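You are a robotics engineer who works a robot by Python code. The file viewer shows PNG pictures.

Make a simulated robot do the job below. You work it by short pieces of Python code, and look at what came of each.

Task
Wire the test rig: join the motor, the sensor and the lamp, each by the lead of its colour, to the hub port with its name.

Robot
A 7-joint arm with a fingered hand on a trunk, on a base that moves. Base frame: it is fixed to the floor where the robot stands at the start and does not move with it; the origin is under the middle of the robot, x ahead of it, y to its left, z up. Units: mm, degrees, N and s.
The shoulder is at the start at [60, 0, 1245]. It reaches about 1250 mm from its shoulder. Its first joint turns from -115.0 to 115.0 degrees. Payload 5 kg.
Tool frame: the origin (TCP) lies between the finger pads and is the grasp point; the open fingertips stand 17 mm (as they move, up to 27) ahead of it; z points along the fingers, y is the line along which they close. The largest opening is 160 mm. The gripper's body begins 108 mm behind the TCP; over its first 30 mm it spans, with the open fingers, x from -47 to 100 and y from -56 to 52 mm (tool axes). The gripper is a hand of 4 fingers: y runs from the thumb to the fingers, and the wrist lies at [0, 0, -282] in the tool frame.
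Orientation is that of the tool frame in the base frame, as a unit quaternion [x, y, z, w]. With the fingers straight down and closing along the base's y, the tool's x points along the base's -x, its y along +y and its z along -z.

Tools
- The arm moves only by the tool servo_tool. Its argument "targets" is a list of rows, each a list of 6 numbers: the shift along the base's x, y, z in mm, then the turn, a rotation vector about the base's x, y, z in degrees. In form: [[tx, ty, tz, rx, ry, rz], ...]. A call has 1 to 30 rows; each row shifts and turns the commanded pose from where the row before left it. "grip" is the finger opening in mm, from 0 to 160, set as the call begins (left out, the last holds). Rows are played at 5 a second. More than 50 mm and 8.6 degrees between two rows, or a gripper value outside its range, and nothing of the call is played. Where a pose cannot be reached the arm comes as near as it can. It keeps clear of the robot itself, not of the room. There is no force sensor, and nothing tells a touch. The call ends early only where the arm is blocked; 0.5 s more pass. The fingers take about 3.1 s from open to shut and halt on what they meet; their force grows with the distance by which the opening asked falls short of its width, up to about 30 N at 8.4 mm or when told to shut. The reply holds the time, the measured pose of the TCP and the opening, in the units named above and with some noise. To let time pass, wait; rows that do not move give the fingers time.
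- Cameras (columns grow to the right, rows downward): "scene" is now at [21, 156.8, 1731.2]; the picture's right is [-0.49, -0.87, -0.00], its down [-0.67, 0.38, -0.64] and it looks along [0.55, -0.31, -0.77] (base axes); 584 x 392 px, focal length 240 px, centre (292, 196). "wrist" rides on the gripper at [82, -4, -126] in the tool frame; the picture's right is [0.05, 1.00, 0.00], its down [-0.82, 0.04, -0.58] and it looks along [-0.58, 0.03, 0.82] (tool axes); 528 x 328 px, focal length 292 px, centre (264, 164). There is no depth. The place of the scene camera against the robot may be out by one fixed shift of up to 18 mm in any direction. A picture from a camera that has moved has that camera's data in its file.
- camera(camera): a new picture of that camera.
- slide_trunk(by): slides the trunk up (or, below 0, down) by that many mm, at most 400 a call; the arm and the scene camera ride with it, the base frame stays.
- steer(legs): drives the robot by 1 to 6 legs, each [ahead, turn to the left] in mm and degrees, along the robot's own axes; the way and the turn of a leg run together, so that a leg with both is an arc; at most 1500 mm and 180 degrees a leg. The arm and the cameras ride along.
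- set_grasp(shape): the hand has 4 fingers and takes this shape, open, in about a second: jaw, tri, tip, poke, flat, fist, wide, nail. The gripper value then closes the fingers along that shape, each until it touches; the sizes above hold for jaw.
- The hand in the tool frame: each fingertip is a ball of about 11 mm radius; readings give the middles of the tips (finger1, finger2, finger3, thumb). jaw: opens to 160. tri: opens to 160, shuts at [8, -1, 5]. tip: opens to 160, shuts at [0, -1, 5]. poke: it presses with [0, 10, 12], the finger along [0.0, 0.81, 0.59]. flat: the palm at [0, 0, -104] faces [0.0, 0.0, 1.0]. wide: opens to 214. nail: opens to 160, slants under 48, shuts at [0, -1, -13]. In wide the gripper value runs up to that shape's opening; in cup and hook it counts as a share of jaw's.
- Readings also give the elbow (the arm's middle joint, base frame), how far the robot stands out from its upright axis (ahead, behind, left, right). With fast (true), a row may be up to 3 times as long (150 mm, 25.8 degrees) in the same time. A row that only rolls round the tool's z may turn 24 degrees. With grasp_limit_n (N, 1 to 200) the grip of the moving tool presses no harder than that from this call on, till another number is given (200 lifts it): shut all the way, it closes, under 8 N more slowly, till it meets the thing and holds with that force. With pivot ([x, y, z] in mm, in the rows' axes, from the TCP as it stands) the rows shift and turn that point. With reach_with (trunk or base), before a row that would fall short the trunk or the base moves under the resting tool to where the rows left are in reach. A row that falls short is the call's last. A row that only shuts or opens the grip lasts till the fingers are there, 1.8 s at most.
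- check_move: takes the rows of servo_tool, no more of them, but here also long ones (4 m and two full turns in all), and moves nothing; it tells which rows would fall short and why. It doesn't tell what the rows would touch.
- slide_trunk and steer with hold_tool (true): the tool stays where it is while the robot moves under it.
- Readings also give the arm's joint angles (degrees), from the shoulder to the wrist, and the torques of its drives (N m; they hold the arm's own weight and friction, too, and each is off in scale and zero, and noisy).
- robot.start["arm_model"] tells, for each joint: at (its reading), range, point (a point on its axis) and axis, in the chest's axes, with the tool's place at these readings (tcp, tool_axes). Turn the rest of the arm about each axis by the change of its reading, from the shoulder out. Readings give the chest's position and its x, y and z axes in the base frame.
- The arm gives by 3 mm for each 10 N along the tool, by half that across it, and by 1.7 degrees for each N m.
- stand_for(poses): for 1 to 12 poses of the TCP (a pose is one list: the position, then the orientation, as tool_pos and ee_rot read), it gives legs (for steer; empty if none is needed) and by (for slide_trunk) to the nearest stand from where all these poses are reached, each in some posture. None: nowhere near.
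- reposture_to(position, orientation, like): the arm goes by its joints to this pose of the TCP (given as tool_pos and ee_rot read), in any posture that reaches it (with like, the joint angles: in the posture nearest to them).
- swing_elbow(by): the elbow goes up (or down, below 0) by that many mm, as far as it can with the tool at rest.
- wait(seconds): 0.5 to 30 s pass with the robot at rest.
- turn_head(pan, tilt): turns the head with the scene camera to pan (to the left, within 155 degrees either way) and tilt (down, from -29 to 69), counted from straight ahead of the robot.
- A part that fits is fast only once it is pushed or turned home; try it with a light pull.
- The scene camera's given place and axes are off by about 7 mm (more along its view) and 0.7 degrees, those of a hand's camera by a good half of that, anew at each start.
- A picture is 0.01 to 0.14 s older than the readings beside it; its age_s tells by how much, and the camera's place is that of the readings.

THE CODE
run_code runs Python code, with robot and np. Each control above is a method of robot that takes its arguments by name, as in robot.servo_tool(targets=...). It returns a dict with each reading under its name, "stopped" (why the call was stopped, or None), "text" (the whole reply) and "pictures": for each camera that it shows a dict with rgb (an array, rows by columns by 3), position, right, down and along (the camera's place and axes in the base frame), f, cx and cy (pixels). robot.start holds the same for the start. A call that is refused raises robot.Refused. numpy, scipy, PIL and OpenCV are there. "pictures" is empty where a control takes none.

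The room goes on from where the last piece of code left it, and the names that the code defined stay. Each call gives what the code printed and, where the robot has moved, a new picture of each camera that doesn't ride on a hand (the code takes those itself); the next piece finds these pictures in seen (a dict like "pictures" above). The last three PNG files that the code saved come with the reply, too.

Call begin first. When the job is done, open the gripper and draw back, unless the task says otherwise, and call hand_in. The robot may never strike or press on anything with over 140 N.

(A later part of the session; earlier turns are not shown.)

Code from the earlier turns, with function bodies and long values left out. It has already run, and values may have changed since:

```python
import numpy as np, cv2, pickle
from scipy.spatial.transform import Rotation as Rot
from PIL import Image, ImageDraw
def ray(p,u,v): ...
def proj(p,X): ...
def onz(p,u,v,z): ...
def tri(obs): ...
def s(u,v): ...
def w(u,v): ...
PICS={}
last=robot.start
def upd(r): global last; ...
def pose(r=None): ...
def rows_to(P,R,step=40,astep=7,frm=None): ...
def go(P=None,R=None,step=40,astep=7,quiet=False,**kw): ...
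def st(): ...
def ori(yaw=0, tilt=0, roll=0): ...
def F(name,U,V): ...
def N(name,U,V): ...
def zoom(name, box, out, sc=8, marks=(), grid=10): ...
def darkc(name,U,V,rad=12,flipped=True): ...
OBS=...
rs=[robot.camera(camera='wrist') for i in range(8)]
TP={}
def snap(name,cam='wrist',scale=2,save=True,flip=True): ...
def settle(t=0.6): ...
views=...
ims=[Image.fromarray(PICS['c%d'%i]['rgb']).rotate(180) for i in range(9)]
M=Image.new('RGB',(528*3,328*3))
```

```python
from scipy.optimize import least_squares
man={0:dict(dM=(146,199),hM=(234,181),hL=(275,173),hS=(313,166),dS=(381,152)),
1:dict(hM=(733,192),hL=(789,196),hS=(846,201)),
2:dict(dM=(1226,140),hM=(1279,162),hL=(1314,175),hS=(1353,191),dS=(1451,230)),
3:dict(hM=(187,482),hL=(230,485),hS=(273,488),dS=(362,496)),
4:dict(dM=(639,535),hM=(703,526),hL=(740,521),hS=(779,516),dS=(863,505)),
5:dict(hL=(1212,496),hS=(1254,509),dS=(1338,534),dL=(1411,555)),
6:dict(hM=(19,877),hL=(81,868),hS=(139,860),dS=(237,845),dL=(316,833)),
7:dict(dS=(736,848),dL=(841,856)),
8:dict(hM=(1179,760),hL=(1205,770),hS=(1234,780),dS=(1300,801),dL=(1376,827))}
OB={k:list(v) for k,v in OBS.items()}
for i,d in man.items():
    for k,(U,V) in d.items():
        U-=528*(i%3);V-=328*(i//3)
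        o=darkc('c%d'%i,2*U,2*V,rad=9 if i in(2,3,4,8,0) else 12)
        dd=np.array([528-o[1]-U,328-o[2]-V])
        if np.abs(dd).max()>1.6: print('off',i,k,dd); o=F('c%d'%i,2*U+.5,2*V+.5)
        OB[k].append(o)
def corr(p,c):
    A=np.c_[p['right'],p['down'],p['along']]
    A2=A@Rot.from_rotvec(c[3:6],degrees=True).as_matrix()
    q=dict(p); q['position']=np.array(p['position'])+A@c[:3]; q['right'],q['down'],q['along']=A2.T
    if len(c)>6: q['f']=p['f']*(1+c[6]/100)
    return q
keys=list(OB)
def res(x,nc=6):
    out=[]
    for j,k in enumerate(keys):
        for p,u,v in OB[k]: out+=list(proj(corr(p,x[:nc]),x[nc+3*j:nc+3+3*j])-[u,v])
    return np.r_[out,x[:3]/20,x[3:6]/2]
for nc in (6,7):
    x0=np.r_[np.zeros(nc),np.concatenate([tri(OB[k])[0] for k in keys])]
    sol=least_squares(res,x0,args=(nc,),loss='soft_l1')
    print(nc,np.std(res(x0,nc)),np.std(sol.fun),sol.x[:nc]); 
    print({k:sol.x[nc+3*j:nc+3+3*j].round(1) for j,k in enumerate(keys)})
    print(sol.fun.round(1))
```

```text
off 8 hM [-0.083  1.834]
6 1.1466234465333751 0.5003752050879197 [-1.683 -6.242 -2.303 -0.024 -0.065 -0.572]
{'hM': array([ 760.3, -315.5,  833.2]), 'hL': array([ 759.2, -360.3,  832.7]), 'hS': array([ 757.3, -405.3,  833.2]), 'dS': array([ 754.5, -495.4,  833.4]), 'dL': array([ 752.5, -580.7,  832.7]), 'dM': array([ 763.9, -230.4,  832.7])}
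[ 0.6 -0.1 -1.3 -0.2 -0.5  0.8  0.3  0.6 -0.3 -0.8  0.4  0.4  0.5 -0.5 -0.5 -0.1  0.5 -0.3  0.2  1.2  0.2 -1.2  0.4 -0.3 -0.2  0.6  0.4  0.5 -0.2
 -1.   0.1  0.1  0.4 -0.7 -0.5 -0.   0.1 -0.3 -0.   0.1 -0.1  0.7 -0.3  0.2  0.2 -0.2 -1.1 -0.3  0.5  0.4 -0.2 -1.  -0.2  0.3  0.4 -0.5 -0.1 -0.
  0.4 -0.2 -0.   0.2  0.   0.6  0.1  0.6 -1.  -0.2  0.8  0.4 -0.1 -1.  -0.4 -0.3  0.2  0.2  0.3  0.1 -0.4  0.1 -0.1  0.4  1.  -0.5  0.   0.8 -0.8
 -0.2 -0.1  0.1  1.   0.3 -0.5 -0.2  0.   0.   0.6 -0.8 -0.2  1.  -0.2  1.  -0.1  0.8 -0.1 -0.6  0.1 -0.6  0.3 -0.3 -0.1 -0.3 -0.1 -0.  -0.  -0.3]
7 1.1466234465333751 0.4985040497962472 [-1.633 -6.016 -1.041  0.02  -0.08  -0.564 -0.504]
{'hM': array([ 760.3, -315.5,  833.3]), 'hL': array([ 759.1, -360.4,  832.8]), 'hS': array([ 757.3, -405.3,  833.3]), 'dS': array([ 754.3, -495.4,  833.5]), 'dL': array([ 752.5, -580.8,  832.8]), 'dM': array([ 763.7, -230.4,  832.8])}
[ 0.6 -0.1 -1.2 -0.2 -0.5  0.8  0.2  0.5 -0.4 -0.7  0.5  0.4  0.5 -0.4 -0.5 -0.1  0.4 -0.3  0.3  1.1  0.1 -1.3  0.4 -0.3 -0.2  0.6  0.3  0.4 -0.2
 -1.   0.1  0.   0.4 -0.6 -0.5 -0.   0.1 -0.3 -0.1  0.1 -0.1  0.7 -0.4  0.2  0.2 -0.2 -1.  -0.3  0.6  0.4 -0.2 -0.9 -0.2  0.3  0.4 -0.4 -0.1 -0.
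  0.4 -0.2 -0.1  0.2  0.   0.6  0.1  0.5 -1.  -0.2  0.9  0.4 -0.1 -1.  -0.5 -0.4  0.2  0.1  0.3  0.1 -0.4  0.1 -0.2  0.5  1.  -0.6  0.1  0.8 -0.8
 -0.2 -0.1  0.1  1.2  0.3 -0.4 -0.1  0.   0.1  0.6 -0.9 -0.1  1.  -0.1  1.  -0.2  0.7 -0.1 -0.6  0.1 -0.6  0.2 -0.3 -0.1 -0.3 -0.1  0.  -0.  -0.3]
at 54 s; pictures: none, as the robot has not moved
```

```python
x0=np.r_[np.zeros(6),np.concatenate([tri(OB[k])[0] for k in keys])]
sol=least_squares(res,x0,args=(6,),loss='soft_l1'); CAL=sol.x[:6].copy()
PORT={k:sol.x[6+3*j:9+3*j].copy() for j,k in enumerate(keys)}
RAW=dict(PICS)
for k in list(PICS): PICS[k]=corr(RAW[k],CAL)
# nominal camera in tool frame
Ps=[];Rs=[]
for i in range(9):
    p=RAW['c%d'%i]; P,R=TP['c%d'%i]
    Ps.append(R.inv().apply(p['position']-P)); Rs.append((R.inv()*Rot.from_matrix(np.c_[p['right'],p['down'],p['along']])))
CP=np.mean(Ps,0); CR=Rot.concatenate(Rs).mean(); print(CP,np.std(Ps,0),CR.as_matrix())
def toolpose(raw):
    Rc=Rot.from_matrix(np.c_[raw['right'],raw['down'],raw['along']]); R=Rc*CR.inv()
    return raw['position']-R.apply(CP),R
def toolcam(name):
    A=CR.as_matrix(); q=dict(RAW[name]); q['position']=CP; q['right'],q['down'],q['along']=A.T
    return corr(q,CAL)
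def snap(name,cam='wrist',scale=2,save=True):
    p=robot.camera(camera=cam)['pictures'][cam]; RAW[name]=p
    if cam=='wrist': p=corr(p,CAL); TP[name]=toolpose(RAW[name])
    PICS[name]=p
    if save:
        im=Image.fromarray(p['rgb']); im=im.resize((im.width*scale,im.height*scale),Image.LANCZOS)
        if cam=='wrist': im=im.rotate(180)
        im.save(name+'.png')
    return p
tc=toolcam('sh_tip'); print(tc['position'])
im=Image.fromarray(tc['rgb']).rotate(180).resize((528*3,328*3),Image.LANCZOS); d=ImageDraw.Draw(im)
def P3(X): u,v=proj(tc,X); return (3*(528-u),3*(328-v))
for c in ([0,19.3,5.4],[-0.1,-21.2,3.7]):
    c=np.array(c); n=c-tc['position']; n/=np.linalg.norm(n); a=np.cross(n,[0,1,0]); a/=np.linalg.norm(a); b=np.cross(n,a)
    d.line([P3(c+11*(np.cos(t)*a+np.sin(t)*b)) for t in np.linspace(0,6.29,40)],fill='red')
for y in range(-80,81,10): d.line([P3([0,y,-60]),P3([0,y,20])],fill=(0,255,0)); d.text(P3([0,y,22]),str(y),fill='blue')
for z in range(-60,21,10): d.line([P3([0,-80,z]),P3([0,80,z])],fill=(0,255,0)); d.text(P3([0,0,z]),str(z),fill='blue')
im.save('a.png')
def onx(U,V,x):
    o,dd=ray(tc,528-U/2,328-V/2); return o+dd*(x-o[0])/dd[0]
print(onx(348,342,12),onx(215,223,13),onx(660,349,13),onx(838,263,16))
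```

```text
[  81.495   -4.86  -126.67 ] [0.954 0.425 0.61 ] [[ 0.052 -0.815 -0.577]
 [ 0.999  0.042  0.03 ]
 [-0.    -0.578  0.816]]
[  87.825   -6.874 -124.944]
[12.    40.394 -7.956] [ 13.     55.257 -47.561] [ 13.    -33.336 -13.571] [ 16.    -57.741 -48.115]
at 54 s; pictures: a.png
```

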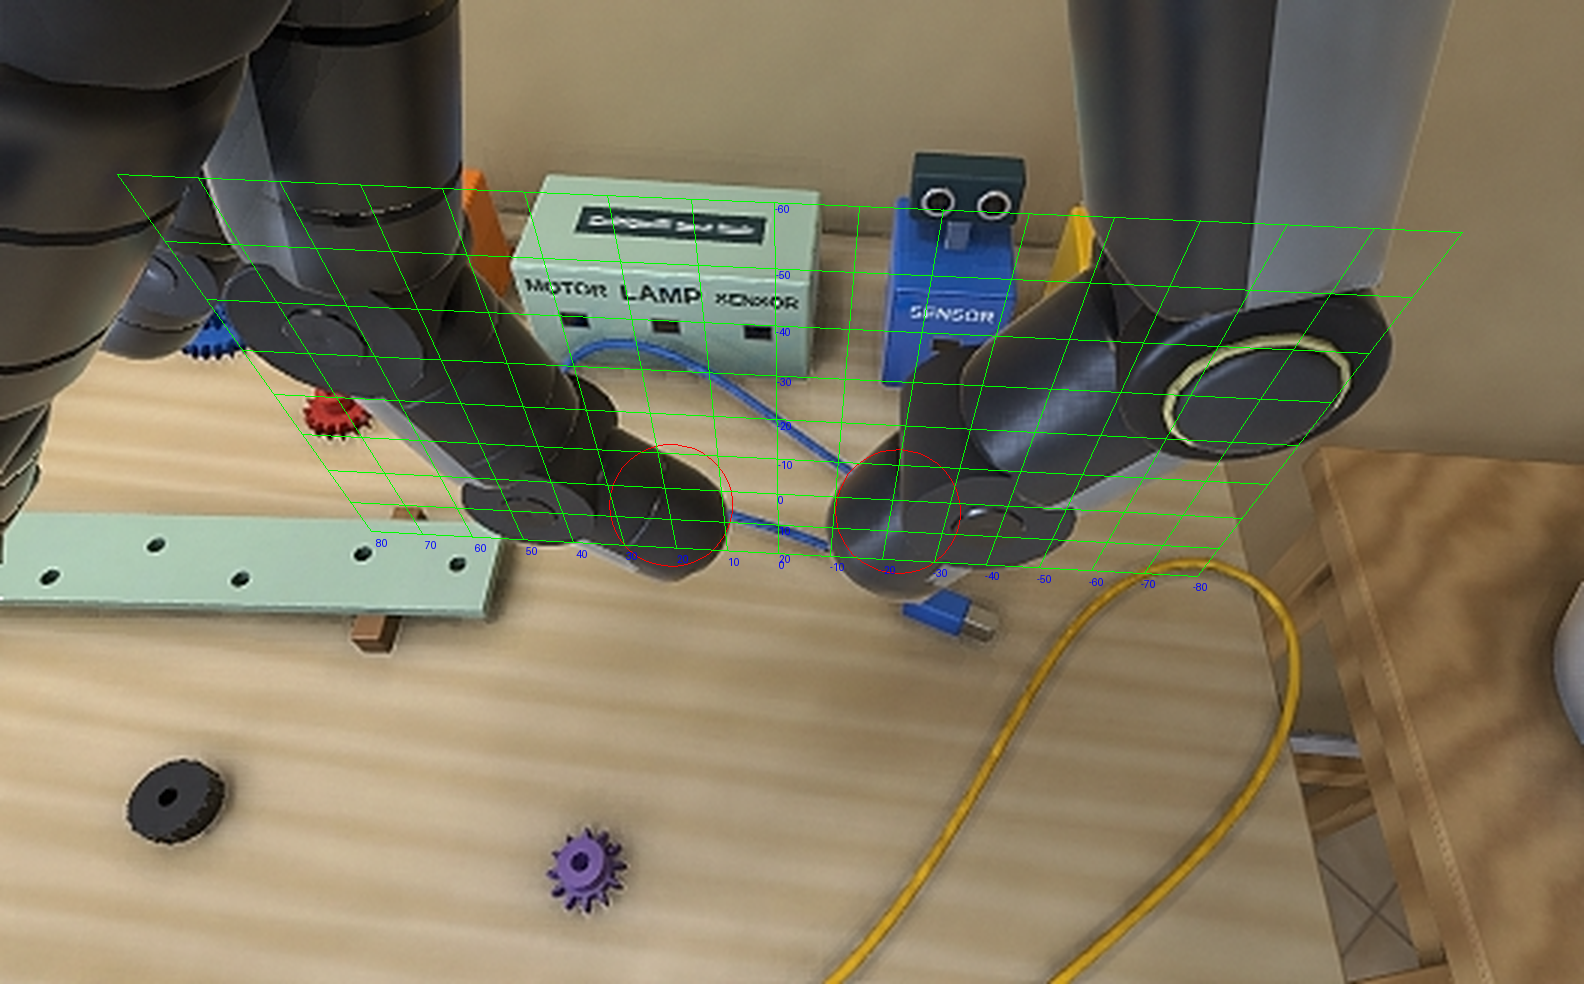

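```python
for i in range(9):
    p=RAW['c%d'%i]; P,R=TP['c%d'%i]; P2,R2=toolpose(p); print(P2-P,(R2*R.inv()).as_rotvec(degrees=True))
views=[([560,-420,930],ori(0,0)),([580,-440,900],ori(-55,0)),([600,-450,900],ori(-110,0)),([520,-420,900],ori(-165,0)),([450,-400,900],ori(-220,0)),([500,-380,920],ori(-250,0))]
for i,(P,R) in enumerate(views):
    go(P,R,step=25); settle(1); snap('d%d'%i,save=False)
def mosaic(names,out,cols=3):
    M=Image.new('RGB',(528*cols,328*((len(names)+cols-1)//cols)))
    for i,n in enumerate(names): M.paste(Image.fromarray(PICS[n]['rgb']).rotate(180),(528*(i%cols),328*(i//cols)))
    M.save(out)
mosaic(['d%d'%i for i in range(6)],'a.png')
```

```text
[ 0.013 -0.306 -0.848] [-0.057 -0.061 -0.06 ]
[ 1.296 -0.628  0.705] [0.051 0.092 0.076]
[ 0.871  1.413 -0.492] [ 0.002 -0.115  0.005]
[-1.194  0.271  0.261] [ 0.107  0.005 -0.042]
[-0.382 -0.178 -0.101] [-0.084 -0.031 -0.063]
[0.616 0.144 0.248] [ 0.027  0.111 -0.006]
[-0.867  0.452 -0.202] [ 0.058 -0.01   0.004]
[ 0.04  -0.143  1.209] [-0.094 -0.111 -0.03 ]
[-1.144 -0.517 -0.048] [-0.049  0.112  0.037]
t 56.1 pos [ 559.2 -419.8  930. ] q [ 0.     1.    -0.001  0.002] w 159.0 J [71.3, 52.2, 42.5, 105.3, -50.9, 43.4, -90.3]
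t 59.0 pos [ 581.  -441.6  901. ] q [0.465 0.885 0.    0.001] w 159.0 J [62.3, 52.3, 30.4, 99.9, -39.5, 38.8, -44.6]
t 62.0 pos [ 600.7 -449.1  900.5] q [ 0.821  0.57   0.001 -0.005] w 159.0 J [52.8, 51.0, 18.2, 96.0, -23.3, 37.2, -1.5]
t 65.1 pos [ 519.1 -419.6  900.1] q [ 0.992  0.128 -0.002  0.001] w 159.0 J [45.8, 44.0, 4.2, 109.5, -6.7, 26.7, 38.5]
t 68.1 pos [ 449.  -401.7  900.4] q [ 0.939 -0.344  0.004 -0.002] w 159.0 J [40.5, 40.5, -6.7, 119.1, 13.3, 20.8, 72.2]
t 70.5 pos [ 500.  -379.1  920.1] q [ 0.821 -0.57  -0.002  0.   ] w 159.0 J [28.1, 40.6, -15.5, 115.9, 23.0, 26.5, 98.7]
at 71 s; pictures: scene, a.png
```

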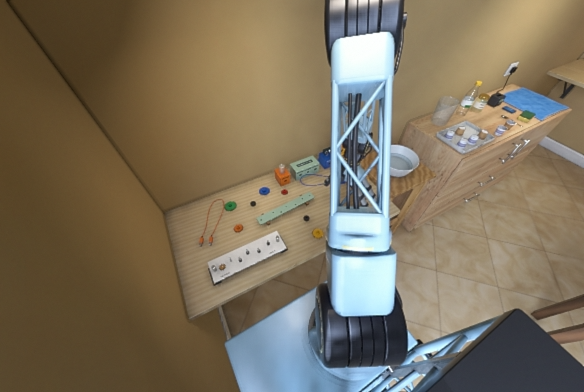

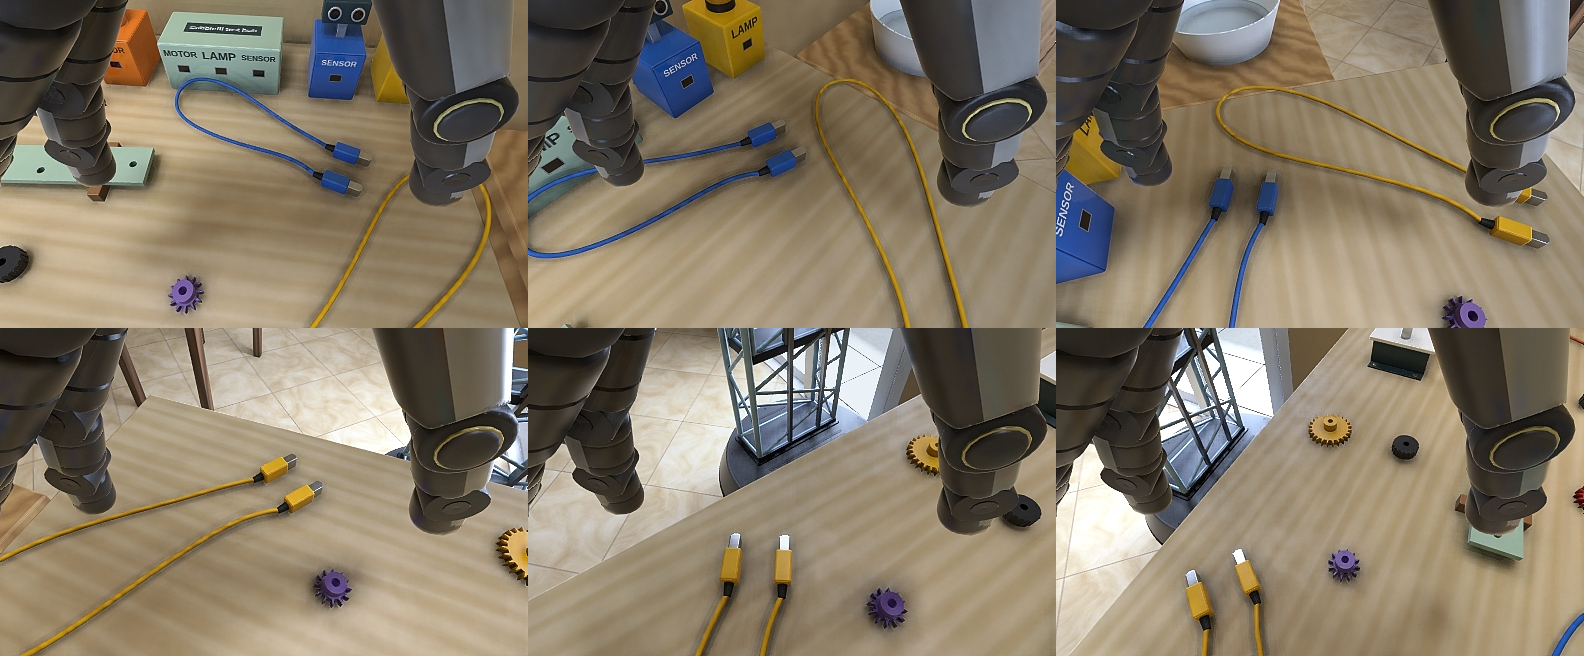

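```python
def toM(i,U,V): return 2*(U-528*(i%3)),2*(V-328*(i//3))
pg={0:(184,291),2:(1466,315),3:(335,583),4:(886,606),5:(1345,562)}
cs=[]
for i,(U,V) in pg.items():
    a,b=toM(i,U,V); cs.append(zoom('d%d'%i,(a-40,b-40,a+40,b+40),None,8,grid=5))
M=Image.new('RGB',(320*5,320))
for i,c in enumerate(cs): M.paste(c,(320*i,0))
M.save('a.png')
zoom('d2',(280,320,480,480),'b.png',10)
zoom('d4',(360,390,560,570),'c.png',10)
```

```text
at 71 s; pictures: a.png, b.png, c.png
```

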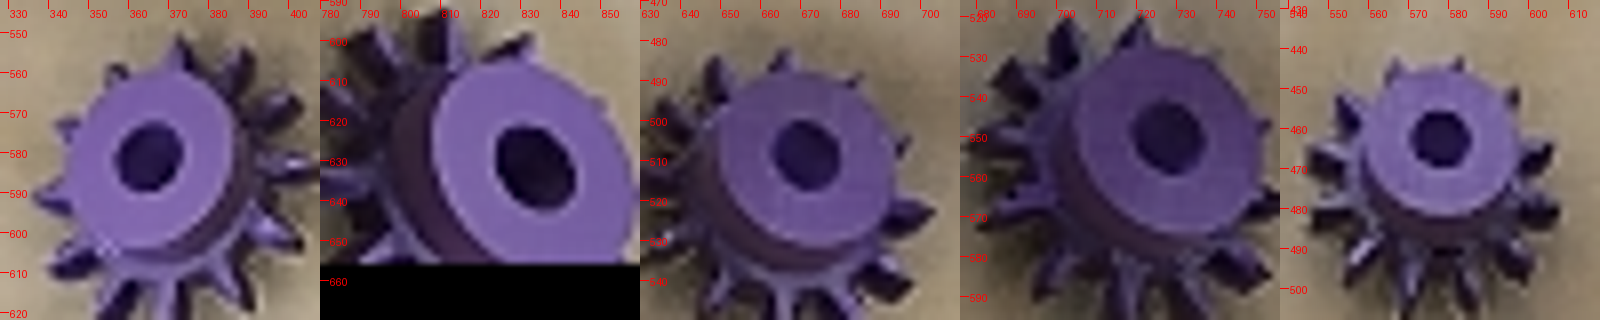

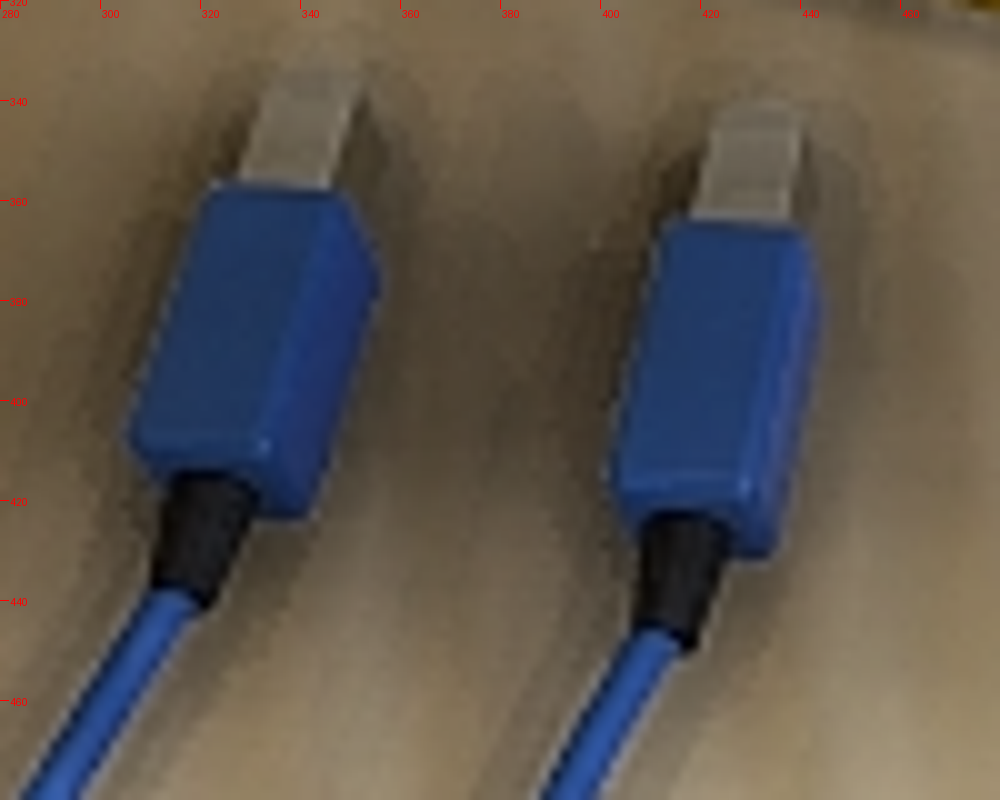

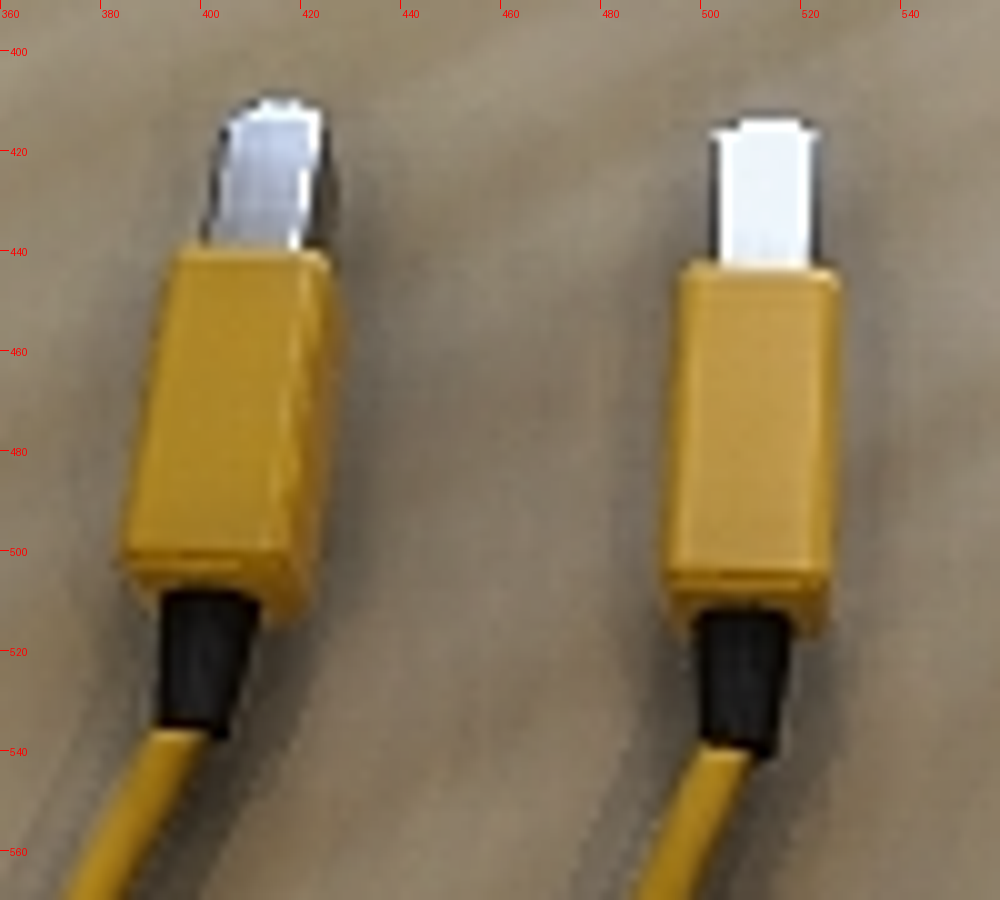

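```python
name_of={id(RAW[k]):k for k in RAW}
OBN={k:[(name_of[id(p)],u,v) for p,u,v in o] for k,o in OB.items()}
def zc(i,px,py,k):
    U,V=pg[i]; a,b=toM(i,U,V); return ('d%d'%i,528-((a-40)//2+(px-320*k)/8),328-((b-40)//2+py/8))
OBN['pg']=[zc(0,150,157,0),zc(2,536,167,1),zc(3,806,155,2),zc(4,1168,138,3),zc(5,1442,139,4)]
o=darkc('w1',668,81,6,False); OBN['pg'].append(('w1',o[1],o[2]))
for k,n,U,V,rad in [('hM','d0',184,69,7),('hL','d0',221,71,7),('hS','d0',258,73,7),('dS','d0',335,78,7),('dS','d1',692-528,84,8),('dL','d1',747-528,43,8),('dS','d2',1085-1056,220,12)]:
    o=darkc(n,2*U,2*V,rad); print(k,n,528-o[1]-U,328-o[2]-V); OBN[k].append((n,o[1],o[2]))
keys=list(OBN)
def res2(x):
    out=[]
    for j,k in enumerate(keys):
        for n,u,v in OBN[k]: out+=list(proj(corr(RAW[n],x[:6]),x[6+3*j:9+3*j])-[u,v])
    return np.r_[out,x[:3]/20,x[3:6]/2]
x0=np.r_[CAL,np.concatenate([tri([(RAW[n],u,v) for n,u,v in OBN[k]])[0] for k in keys])]
sol=least_squares(res2,x0,loss='soft_l1'); print(np.std(sol.fun),sol.x[:6]); print({k:sol.x[6+3*j:9+3*j].round(1) for j,k in enumerate(keys)}); print(sol.fun[-18:])
```

```text
hM d0 0.0033897355446015354 -0.1255602868668575
hL d0 0.16310026678524991 0.17777345486882723
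hS d0 0.7266831046312063 0.5095411663807852
dS d0 0.4059325537443783 0.22013052208833983
dS d1 2.22912420742756 0.6882359601449366
dL d1 0.4585674157303288 1.3019232974088482
dS d2 0.27930902667930013 0.5505180322682577
0.8346661601988594 [-1.744 -5.534 -1.915  0.018 -0.068 -0.559]
{'hM': array([ 760.8, -315.6,  833.6]), 'hL': array([ 759.6, -360.4,  833.1]), 'hS': array([ 757.7, -405.4,  833.7]), 'dS': array([ 755.2, -495.4,  833.5]), 'dL': array([ 752.8, -580.7,  833.3]), 'dM': array([ 764.2, -230.7,  833. ]), 'pg': array([ 518.5, -363.7,  815.1])}
[-1.109  0.111 -0.962 -0.789  0.924 -0.244  0.76   0.102  0.178  0.146  0.619  2.076 -0.087 -0.277 -0.096  0.009 -0.034 -0.279]
at 71 s; pictures: none, as the robot has not moved
```

```python
CAL=sol.x[:6].copy(); PORT={k:sol.x[6+3*j:9+3*j].copy() for j,k in enumerate(keys)}
for k in RAW: PICS[k]=corr(RAW[k],CAL)
pts={'RLt':[F('h2',417,559.5),F('d2',305,407)],'FLt':[F('h2',478.5,588),F('d2',321,356)],'FRt':[F('h2',463,617),F('d2',348,358)],'RRt':[F('h2',398,587),F('d2',335,409)],'RRb':[F('h2',402,609),F('d2',341,425)],'FRb':[F('h2',463,640),F('d2',356.5,373)],
'mLt':[F('h2',508,608),F('d2',333,335)],'mRt':[F('h2',497,629),F('d2',353,337)],'mR0':[F('h2',466,615),F('d2',346,357)],'relief':[F('h2',383,569),F('d2',316,440)]}
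X={}
for k,o in pts.items(): X[k],e=tri(o); print(k,X[k].round(1),e)
nn=lambda a,b:round(float(np.linalg.norm(X[a]-X[b])),1)
print('len',nn('RLt','FLt'),nn('RRt','FRt'),'wid',nn('RLt','RRt'),nn('FLt','FRt'),'h',nn('RRt','RRb'),nn('FRt','FRb'),'metal w',nn('mLt','mRt'),'len',nn('mRt','mR0'))
zoom('c7',(380,350,460,420),'a.png',20,grid=5)
zoom('c6',(480,520,660,656),'b.png',10)
zoom('c8',(280,400,500,570),'c.png',10)
```

```text
RLt [ 675.9 -495.5  814.9] [1.6, 1.3]
FLt [ 667.3 -518.3  814.5] [2.1, 1.6]
FRt [ 656.7 -514.4  814.4] [1.7, 1.2]
RRt [ 664.7 -491.3  815.2] [1.1, 0.9]
RRb [ 665.5 -491.2  800.9] [1.7, 1.3]
FRb [ 655.9 -514.2  801.8] [1.9, 1.3]
mLt [ 661.5 -528.7  813.4] [2.0, 1.4]
mRt [ 653.7 -525.6  813.4] [1.1, 0.8]
mR0 [ 657.5 -515.3  814.2] [1.6, 1.2]
relief [ 674.5 -483.   809.3] [1.1, 0.9]
len 24.4 24.5 wid 11.9 11.3 h 14.4 12.6 metal w 8.4 len 11.0
at 71 s; pictures: a.png, b.png, c.png
```

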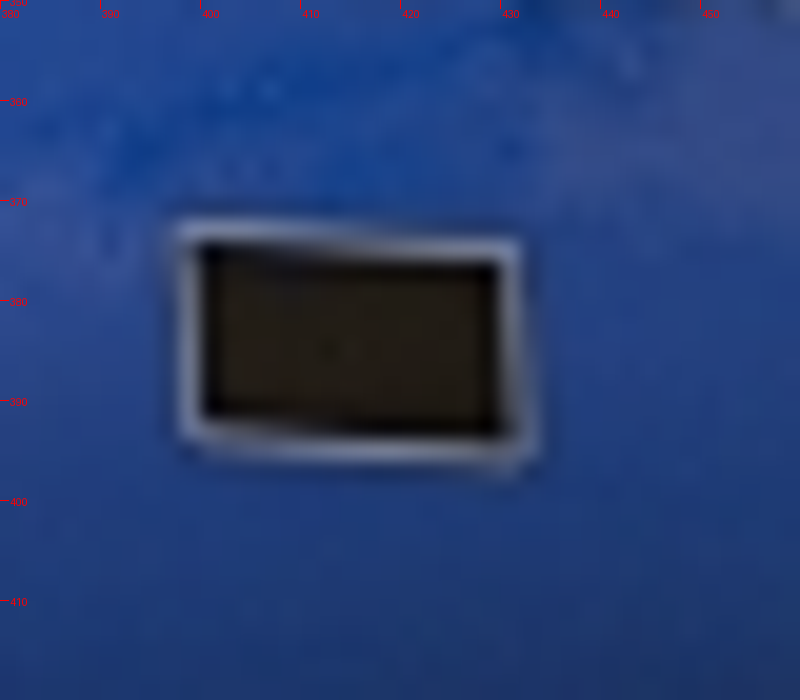

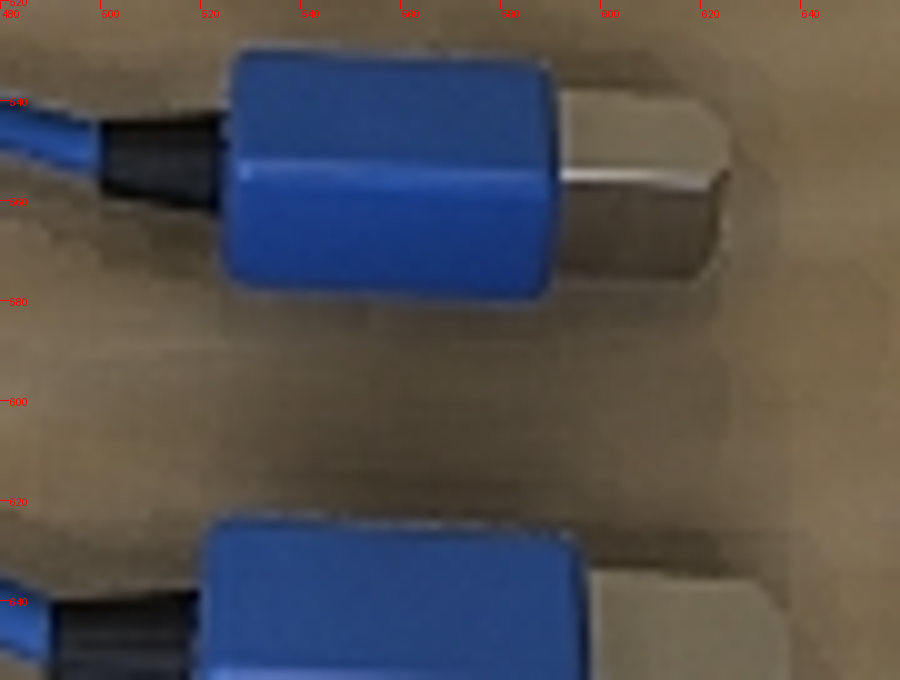

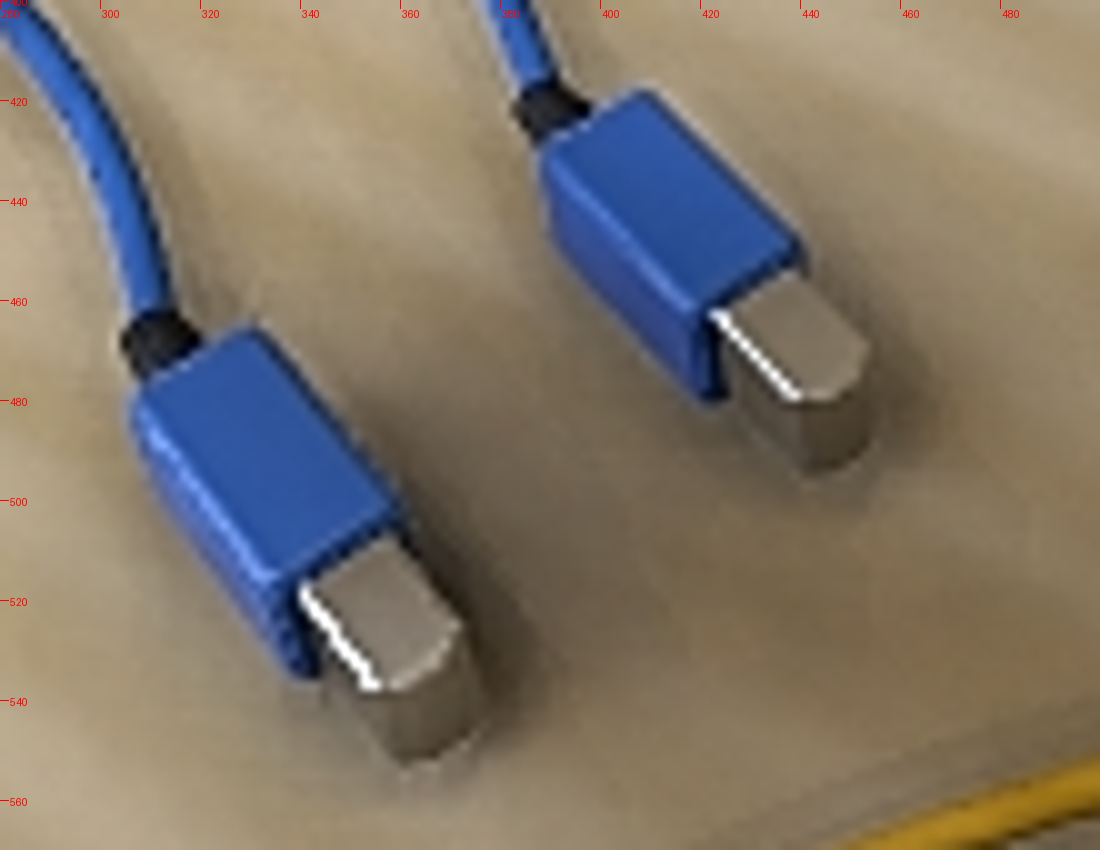

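```python
go([520,-330,980],ori(-125,0),step=25); go([560,-250,980],ori(0,0),step=25); settle(); snap('e0',save=False)
go([560,-230,980],ori(0,-20),step=25); settle(); snap('e1',save=False)
go([600,-50,980],ori(0,-15),step=30); settle(); snap('e2',save=False)
go([660,130,960],ori(0,-15),step=30); settle(); snap('e3',save=False)
go([660,140,940],ori(0,10),step=30); settle(); snap('e4',save=False)
go([680,-50,940],ori(0,10),step=30); settle(); snap('e5',save=False)
mosaic(['e%d'%i for i in range(6)],'a.png')
```

```text
t 75.4 pos [ 519.6 -331.4  979.4] q [0.887 0.461 0.    0.005] w 159.0 J [46.5, 33.0, 13.2, 118.7, -15.5, 29.4, 13.1]
t 79.5 pos [ 558.8 -251.3  979.2] q [-0.002  1.    -0.002 -0.001] w 159.0 J [61.6, 40.6, 43.5, 119.6, -46.8, 38.4, -76.1]
t 81.3 pos [ 560.8 -228.9  980. ] q [-0.001  0.984 -0.001 -0.176] w 159.0 J [52.6, 47.9, 42.6, 107.2, -40.4, 63.6, -77.6]
t 83.8 pos [601.4 -48.8 980.4] q [ 0.     0.992 -0.002 -0.128] w 159.0 J [38.8, 46.4, 45.1, 111.3, -38.4, 56.1, -61.4]
t 86.2 pos [659.8 130.1 961.2] q [ 0.003  0.991  0.002 -0.133] w 159.0 J [20.9, 54.0, 45.6, 99.6, -36.7, 59.8, -49.4]
t 88.0 pos [661.5 138.2 940.2] q [ 0.002  0.996 -0.001  0.087] w 159.0 J [11.2, 41.8, 31.4, 118.0, -59.6, 26.3, -23.6]
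t 90.4 pos [680.5 -49.5 939.1] q [ 0.     0.996 -0.001  0.087] w 159.0 J [32.4, 43.0, 34.1, 117.3, -57.5, 25.3, -45.3]
at 91 s; pictures: scene, a.png
```

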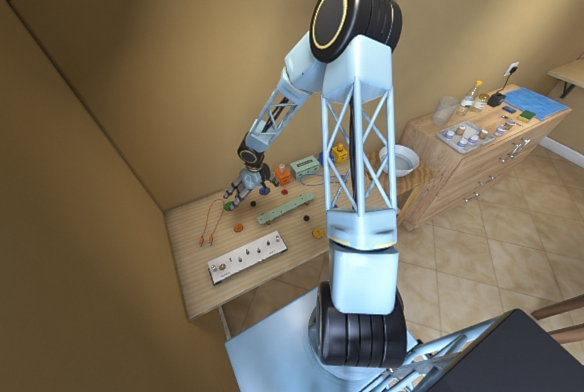

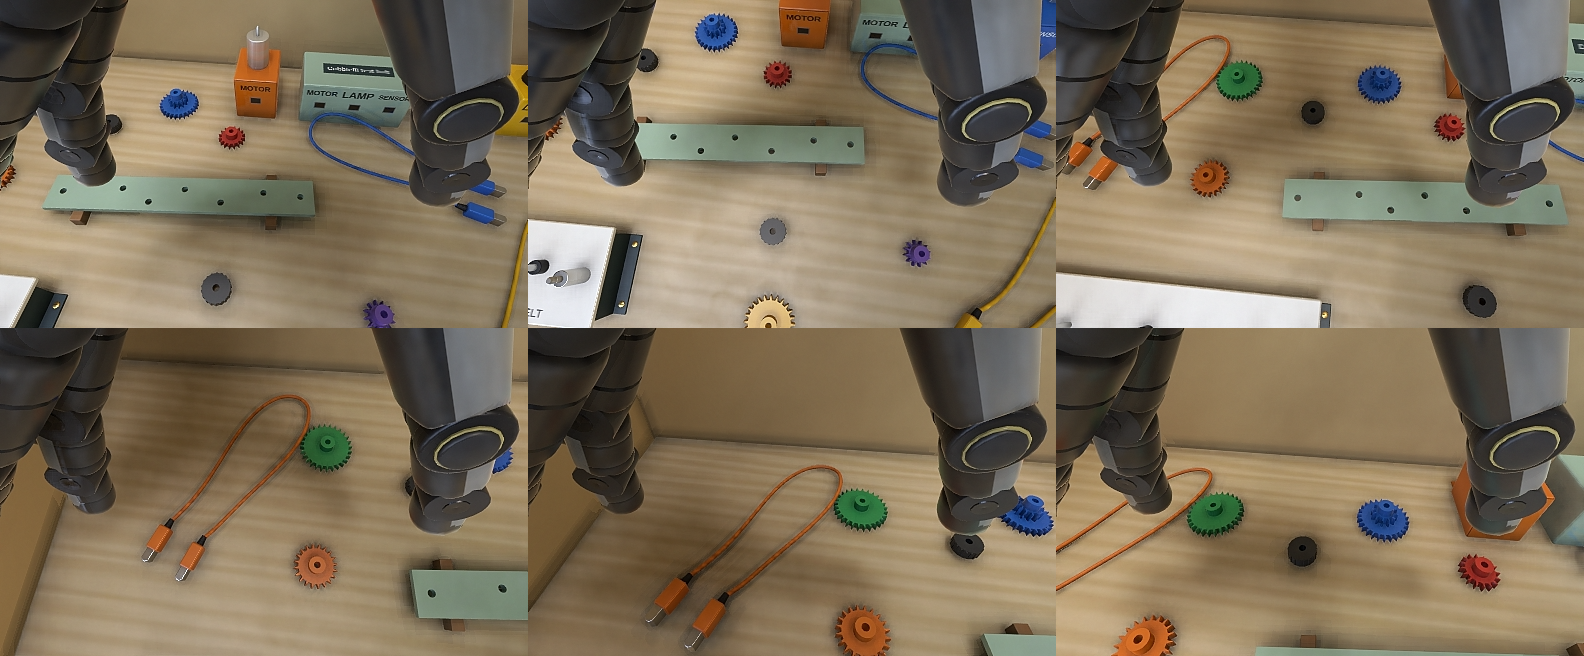

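```python
def Mo(pre,i,U,V): return F('%s%d'%(pre,i),*toM(i,U,V))
E=lambda i,U,V: Mo('e',i,U,V)
OBJ={}
for n,o in dict(red=[E(0,230,133),E(1,777,70),E(2,1452,122),E(5,1484,564)],bluegear=[E(0,177,92),E(1,714,19),E(2,1380,72),E(5,1384,504)],green=[E(2,1237,74),E(3,328,441),E(4,864,502),E(5,1216,505)],orange=[E(2,1209,178),E(3,317,565),E(4,866,627)],blk1=[E(2,1312,111),E(5,1303,548),E(4,969,543)],blk2=[E(0,216,288),E(1,773,231),E(2,1482,302)],
 barRR=[E(0,315,212),E(1,864,162),E(2,1567,222)],barRF=[E(0,314,181),E(1,864,127),E(2,1560,185)],barLR=[E(0,41,208),E(2,1283,217),E(3,417,617)],barLF=[E(0,53,177),E(2,1284,180),E(3,412,571)],panelFR=[E(0,38,279),E(1,616,227),E(2,1320,300)],
 motortop=[F('h1',221,141),F('h3',492,178),E(0,258,27)],motorcyl=[F('h1',228,170),F('h3',493,205),E(0,258,36)],mTL=[F('h3',423,319),E(0,234,82)],mTR=[F('h3',547,328),E(0,277,85)],
 sTL=[F('h2',384,305),Mo('c',7,701,812),Mo('c',8,1280,773)],sTR=[F('h2',519,313),Mo('c',7,775,816),Mo('c',8,1326,788)],
 sheadTL=[F('h2',397,190),Mo('c',7,711,752),Mo('c',8,1292,722)],sheadTR=[F('h2',514,196),Mo('c',7,772,756),Mo('c',8,1335,733)],
 lamptop=[F('h2',659,197),Mo('c',7,846,756),Mo('c',8,1400,743)]).items():
    OBJ[n],e=tri(o); print(n,OBJ[n].round(1),e)
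def ortho(names,out,x=(340,900),y=(-660,380),z=803,sc=1.4):
    xs=np.arange(x[1],x[0],-1/sc); ys=np.arange(y[1],y[0],-1/sc)
    G=np.stack(list(np.meshgrid(xs,ys,indexing='ij'))+[np.full((len(xs),len(ys)),z)],-1).reshape(-1,3)
    best=np.full(len(G),-1e9); img=np.zeros((len(G),3),np.uint8)
    for n in names:
        p=PICS[n]; uv=proj(p,G); U=528-uv[:,0]; V=328-uv[:,1]; d=G-p['position']
        ok=(d@p['along']>0)&(U>1)&(U<527)&(V>1)&(V<327)&~((U<135)&(V<200))&~((U>365)&(V<215))
        sc_=np.where(ok,-np.linalg.norm(d,axis=1)**2/np.abs(d[:,2]),-1e9); m=sc_>best; best[m]=sc_[m]
        s_=cv2.remap(p['rgb'],(uv[:,0]-.5).astype(np.float32).reshape(len(xs),-1),(uv[:,1]-.5).astype(np.float32).reshape(len(xs),-1),cv2.INTER_CUBIC).reshape(-1,3)
        img[m]=s_[m]
    im=Image.fromarray(img.reshape(len(xs),len(ys),3)); d=ImageDraw.Draw(im)
    g=50 if sc<4 else 10
    for X_ in range(int(np.ceil(x[0]/g))*g,int(x[1]),g):
        d.text((0,(x[1]-X_)*sc-5),str(X_),fill='red')
        for Y_ in range(int(np.ceil(y[0]/g))*g,int(y[1]),g):
            a,b=(y[1]-Y_)*sc,(x[1]-X_)*sc; d.line([(a-2,b),(a+2,b)],fill='red'); d.line([(a,b-2),(a,b+2)],fill='red')
    for Y_ in range(int(np.ceil(y[0]/g))*g,int(y[1]),g): d.text(((y[1]-Y_)*sc-10,0),str(Y_),fill='red')
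    if out: im.save(out)
    return im
ortho(['e0','e1','e2','e3','e4','e5','d0','d1','d2','d3','d4','d5','w1'],'a.png');
```

```text
red [ 723.  -201.4  815.7] [1.4, 1.0, 0.6, 0.5]
bluegear [ 788.2 -116.8  820.4] [1.1, 1.1, 0.7, 0.6]
green [779.5  64.  813. ] [1.0, 1.6, 2.0, 0.9]
orange [642.5  77.1 808.1] [1.9, 1.6, 3.3]
blk1 [730.8 -35.2 812.8] [0.4, 0.4, 0.5]
blk2 [ 531.5 -211.6  815.4] [0.9, 1.4, 0.9]
barRR [ 611.7 -305.8  820.6] [0.6, 0.4, 0.5]
barRF [ 651.  -305.9  822. ] [0.3, 0.7, 0.4]
barLR [599.9 -11.3 816.7] [1.5, 2.2, 1.7]
barLF [638.8  -9.  820.8] [2.2, 1.9, 1.6]
panelFR [525.4 -57.5 834.9] [1.2, 1.8, 1.2]
motortop [ 801.1 -231.4  916.2] [0.4, 1.0, 0.6]
motorcyl [ 801.2 -231.3  903.8] [0.4, 0.8, 0.9]
mTL [ 761.7 -204.4  866.1] [0.1, 0.0]
mTR [ 760.  -258.1  866. ] [0.0, 0.0]
sTL [ 762.3 -467.6  860.5] [3.0, 1.5, 3.2]
sTR [ 751.6 -526.8  865.8] [4.6, 2.1, 3.8]
sheadTL [ 786.2 -471.4  904.7] [1.1, 1.7, 0.5]
sheadTR [ 782.1 -521.1  905. ] [2.2, 2.1, 1.0]
lamptop [ 790.2 -581.2  904.9] [1.2, 0.6, 1.1]
at 91 s; pictures: a.png
```

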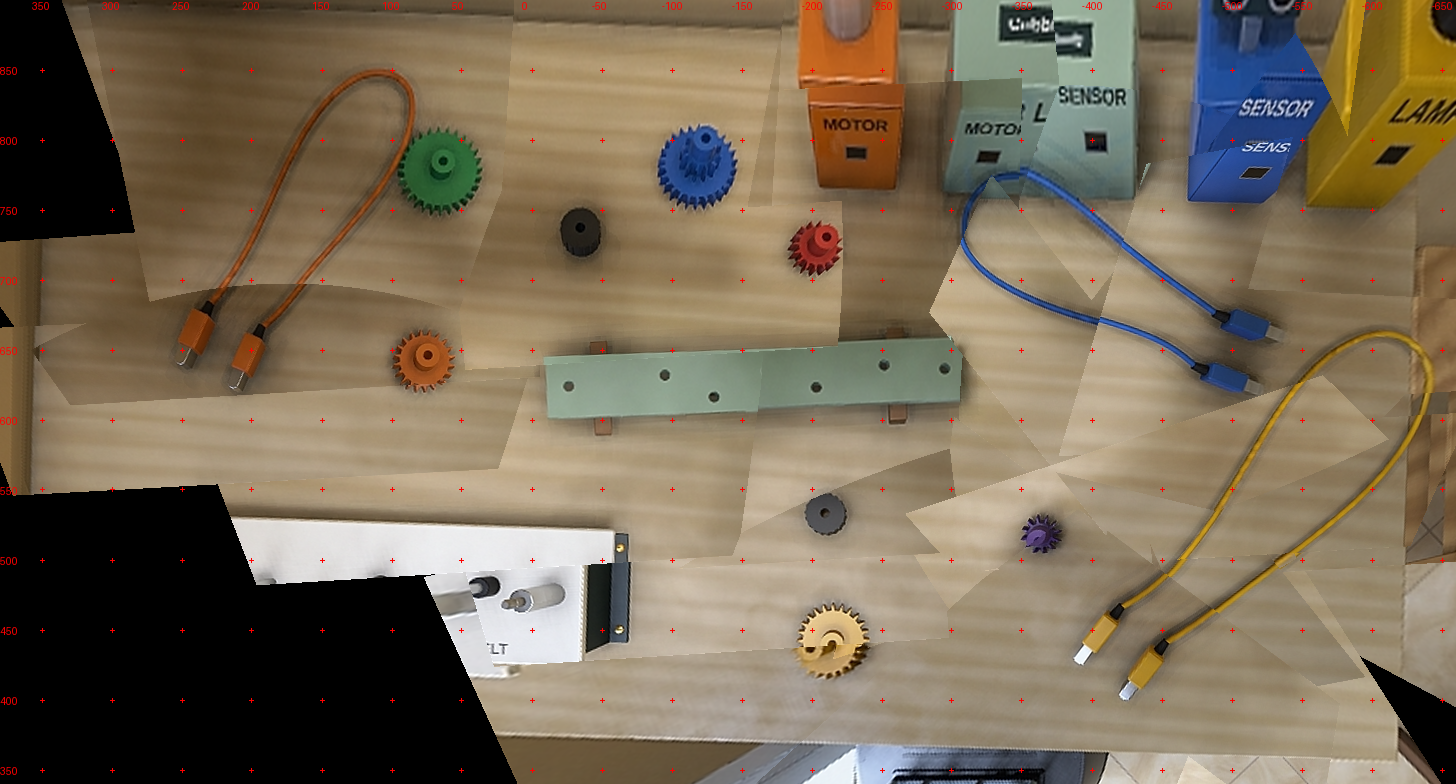

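```python
from scipy.spatial import ConvexHull
from scipy import ndimage as ndi
def colscore(rgb,col):
    a=rgb.astype(float); R_,G_,B_=a[...,0],a[...,1],a[...,2]; m=a.sum(2)/3+25
    if col=='b': return (B_-R_)/m-0.15
    if col=='y': return ((R_+G_)/2-B_)/m-0.68
    if col=='o': return (R_-(G_+B_)/2)/m-0.52
DIM=np.array([25.,15.,12.])   # length, wide, thin
MET=np.array([13.,11.6,8.2])
SG=np.array([[a,b,c] for a in(-1,1) for b in(-1,1) for c in(-1,1)],float)
def body_pts(dim,ch=0.7):
    out=[]
    for k in range(3):
        h=dim/2-ch; h[k]+=ch; out.append(SG*h)
    return np.concatenate(out)
def contour(name,col,X,rad=45):
    p=PICS[name]; u,v=proj(p,X); x0=int(max(0,u-rad)); y0=int(max(0,v-rad)); sub=p['rgb'][y0:int(v+rad),x0:int(u+rad)]
    s_=cv2.resize(colscore(sub,col),None,fx=4,fy=4,interpolation=cv2.INTER_LINEAR); m=(s_>0).astype(np.uint8)
    m=cv2.morphologyEx(m,cv2.MORPH_CLOSE,np.ones((5,5),np.uint8))
    k=int(4*p['f']*6.5/np.linalg.norm(X-p['position']))|1
    m2=cv2.morphologyEx(m,cv2.MORPH_OPEN,cv2.getStructuringElement(cv2.MORPH_ELLIPSE,(k,k)))
    n,lab,stt,cen=cv2.connectedComponentsWithStats(m2)
    if n<2: return None
    j=1+np.argmin(np.linalg.norm(cen[1:]-[4*(u-x0),4*(v-y0)],axis=1))
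    mm=(cv2.dilate((lab==j).astype(np.uint8),np.ones((7,7),np.uint8))&m)
    c=max(cv2.findContours(mm,cv2.RETR_EXTERNAL,cv2.CHAIN_APPROX_NONE)[0],key=len)[::3,0].astype(float)
    return (c+.5)/4+[x0,y0]
def sdist(pts,poly):
    eq=ConvexHull(poly).equations; return (pts@eq[:,:2].T+eq[:,2]).max(1)
def prot(yaw,pitch,roll): return Rot.from_euler('ZYX',[yaw,-pitch,roll],degrees=True)   # pitch>0: nose up; roll 0: lying flat
def draw_plug(name,P,R,box=None,sc=8,out=None,extra=(),half=40):
    p=PICS[name]; u,v=proj(p,P); U,V=2*(528-u),2*(328-v)
    box=box or (U-2*half,V-2*half,U+2*half,V+2*half); c=zoom(name,box,None,sc); d=ImageDraw.Draw(c); x0,y0=int(box[0]//2),int(box[1]//2)
    def q(X): a,b=proj(p,X); return ((528-a-x0)*sc,(328-b-y0)*sc)
    for cen,dm,colr in((np.zeros(3),DIM,'red'),(np.array([DIM[0]/2+MET[0]/2,0,0]),MET,'lime')):
        C=P+R.apply(cen+SG*dm/2)
        for i in range(8):
            for j in range(i):
                if np.abs(SG[i]-SG[j]).sum()==2: d.line([q(C[i]),q(C[j])],fill=colr)
    for L in extra: d.line([q(X) for X in L],fill='cyan')
    if out: c.save(out)
    return c
def fit_table(names,col,x0,fitdim=False,fix=(),shift=True,verbose=True):
    x0=np.array(x0,float); cs=[(n,contour(n,col,x0[:3])) for n in names]; cs=[c for c in cs if c[1] is not None]
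    def f(x):
        dim=x[6:9] if fitdim else DIM; B=x[:3]+prot(*x[3:6]).apply(body_pts(dim.copy())); o=[]
        for i,(n,c) in enumerate(cs):
            sh=x[9+2*i:11+2*i]; o+=[sdist(c+sh,proj(PICS[n],B))*np.sqrt(60/len(c)),sh*(2 if shift else 30)]
        o.append(np.array([(x[k]-x0[k])*20 for k in fix])); o.append((x[6:9]-DIM)*.01); o.append((x[4:6]-x0[4:6])*.02)
        return np.concatenate(o)
    s_=least_squares(f,np.r_[x0,DIM,np.zeros(2*len(cs))],loss='soft_l1',f_scale=.5)
    if verbose: print(col,s_.x[:6].round(1),'dim',s_.x[6:9].round(1),'rms',np.std(s_.fun).round(2),'shifts',s_.x[9:].round(1))
    return s_.x[:6]
def row(ims,out):
    M=Image.new('RGB',(sum(i.width for i in ims),max(i.height for i in ims))); x=0
    for i in ims: M.paste(i,(x,0)); x+=i.width
    M.save(out)
b2=fit_table(['h2','d0','d1','d2','c6','c8','c4','w1'],'b',[666,-505,808,-110,0,90],True)
b1=fit_table(['d0','d1','d2','c8','c0','w1'],'b',[630,-497,808,-110,0,90],True)
y1=fit_table(['d2','d3','d4','d5'],'y',[450,-405,808,140,0,90],True)
y2=fit_table(['d3','d4','d5'],'y',[425,-440,808,140,0,90],True)
o1=fit_table(['e3','e4'],'o',[665,240,808,155,0,90],True)
o2=fit_table(['e3','e4'],'o',[650,200,808,155,0,90],True)
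row([draw_plug(n,b2[:3],prot(*b2[3:]),sc=6,half=34) for n in ['h2','c6','d2','c8']],'a.png')
```

```text
b [ 664.8 -504.5  808.3 -116.6    7.8   88.4] dim [25.2 14.  12.2] rms 0.59 shifts [-1.2 -0.6  0.1 -0.3  0.   0.  -2.4 -0.2  0.2  0.5  0.2  0.2 -0.4  0.1  0.6  0.7]
b [ 628.4 -489.8  809.  -115.5    7.9   92.2] dim [24.7 12.9 13.2] rms 0.62 shifts [ 0.   0.4  0.3  0.5 -2.3 -0.3 -0.2 -0.2 -0.9 -0.2  0.7  1.3]
y [ 403.4 -418.9  747.   130.2   18.1   90. ] dim [30.3 17.7 13. ] rms 1.54 shifts [ 0.4 -0.3  5.6  4.6  0.   6.6]
y [ 425.7 -439.1  808.1  139.8    6.2   97. ] dim [22.  12.7 12. ] rms 0.35 shifts [ 0.9 -0.2  0.4  0.1 -0.2  0.4]
o [662.3 238.7 805.5 153.2  -4.9  79.5] dim [25.1 16.8 13. ] rms 0.36 shifts [-1.7  0.   0.3  0. ]
o [645.9 201.9 805.8 154.4  -5.5  84.4] dim [24.7 16.1 12.6] rms 0.38 shifts [-1.7 -0.   0.3  0. ]
at 91 s; pictures: a.png
```

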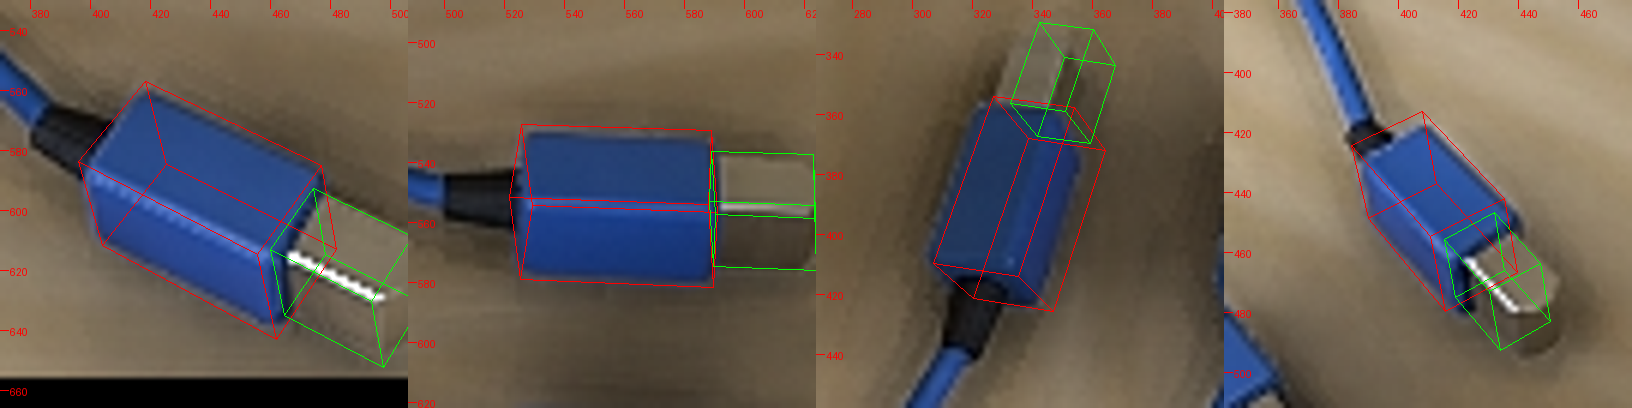

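```python
for i in range(6):
    settle(0.5); p=snap('t%d'%i,save=False); P,R=pose(); P2,R2=TP['t%d'%i]
    g=lambda n: cv2.cvtColor(PICS[n]['rgb'],cv2.COLOR_RGB2GRAY).astype(np.float32)[130:,140:380]
    print(P,P2.round(1),(R2*R.inv()).as_rotvec(degrees=True).round(2),np.round(cv2.phaseCorrelate(g('t0'),g('t%d'%i))[0],2),last['fingertips'],last['robot x, y, heading'],last['chest position'])
```

```text
[680.5 -49.4 939.1] [680.2 -49.3 938. ] [-0.08  0.13  0.07] [0. 0.] [[30.2, 124.9, -14.8], [0.1, 91.1, 5.4], [-29.2, 125.0, -15.3], [0.5, -93.1, 4.6]] [-3.8, -1.9, 0.0] [-0.0, -0.8, 1244.5]
[680.5 -49.3 939.1] [680.2 -49.3 938. ] [-0.08  0.13  0.07] [-0.03 -0.04] [[30.2, 124.9, -14.8], [0.1, 91.1, 5.4], [-29.2, 125.0, -15.3], [0.5, -93.1, 4.6]] [-3.8, -1.9, 0.0] [-0.0, -0.8, 1244.5]
[680.5 -49.3 939.1] [680.2 -49.3 938. ] [-0.08  0.13  0.07] [ 0.01 -0.02] [[30.2, 124.9, -14.8], [0.1, 91.1, 5.4], [-29.2, 125.0, -15.3], [0.5, -93.1, 4.6]] [-3.8, -1.9, 0.0] [-0.0, -0.8, 1244.5]
[680.5 -49.3 939.1] [680.2 -49.3 938. ] [-0.08  0.13  0.07] [-0.02 -0.02] [[30.2, 124.9, -14.8], [0.1, 91.1, 5.4], [-29.2, 125.0, -15.3], [0.5, -93.1, 4.6]] [-3.8, -1.9, 0.0] [-0.0, -0.8, 1244.5]
[680.5 -49.3 939.1] [680.2 -49.3 938. ] [-0.08  0.13  0.07] [-0.   -0.04] [[30.2, 124.9, -14.8], [0.1, 91.1, 5.4], [-29.2, 125.0, -15.3], [0.5, -93.1, 4.6]] [-3.8, -1.9, 0.0] [-0.0, -0.8, 1244.5]
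[680.5 -49.3 939.1] [680.2 -49.3 938. ] [-0.08  0.13  0.07] [-0.01 -0.02] [[30.2, 124.9, -14.8], [0.1, 91.1, 5.4], [-29.2, 125.0, -15.3], [0.5, -93.1, 4.6]] [-3.8, -1.9, 0.0] [-0.0, -0.8, 1244.5]
at 94 s; pictures: scene
```

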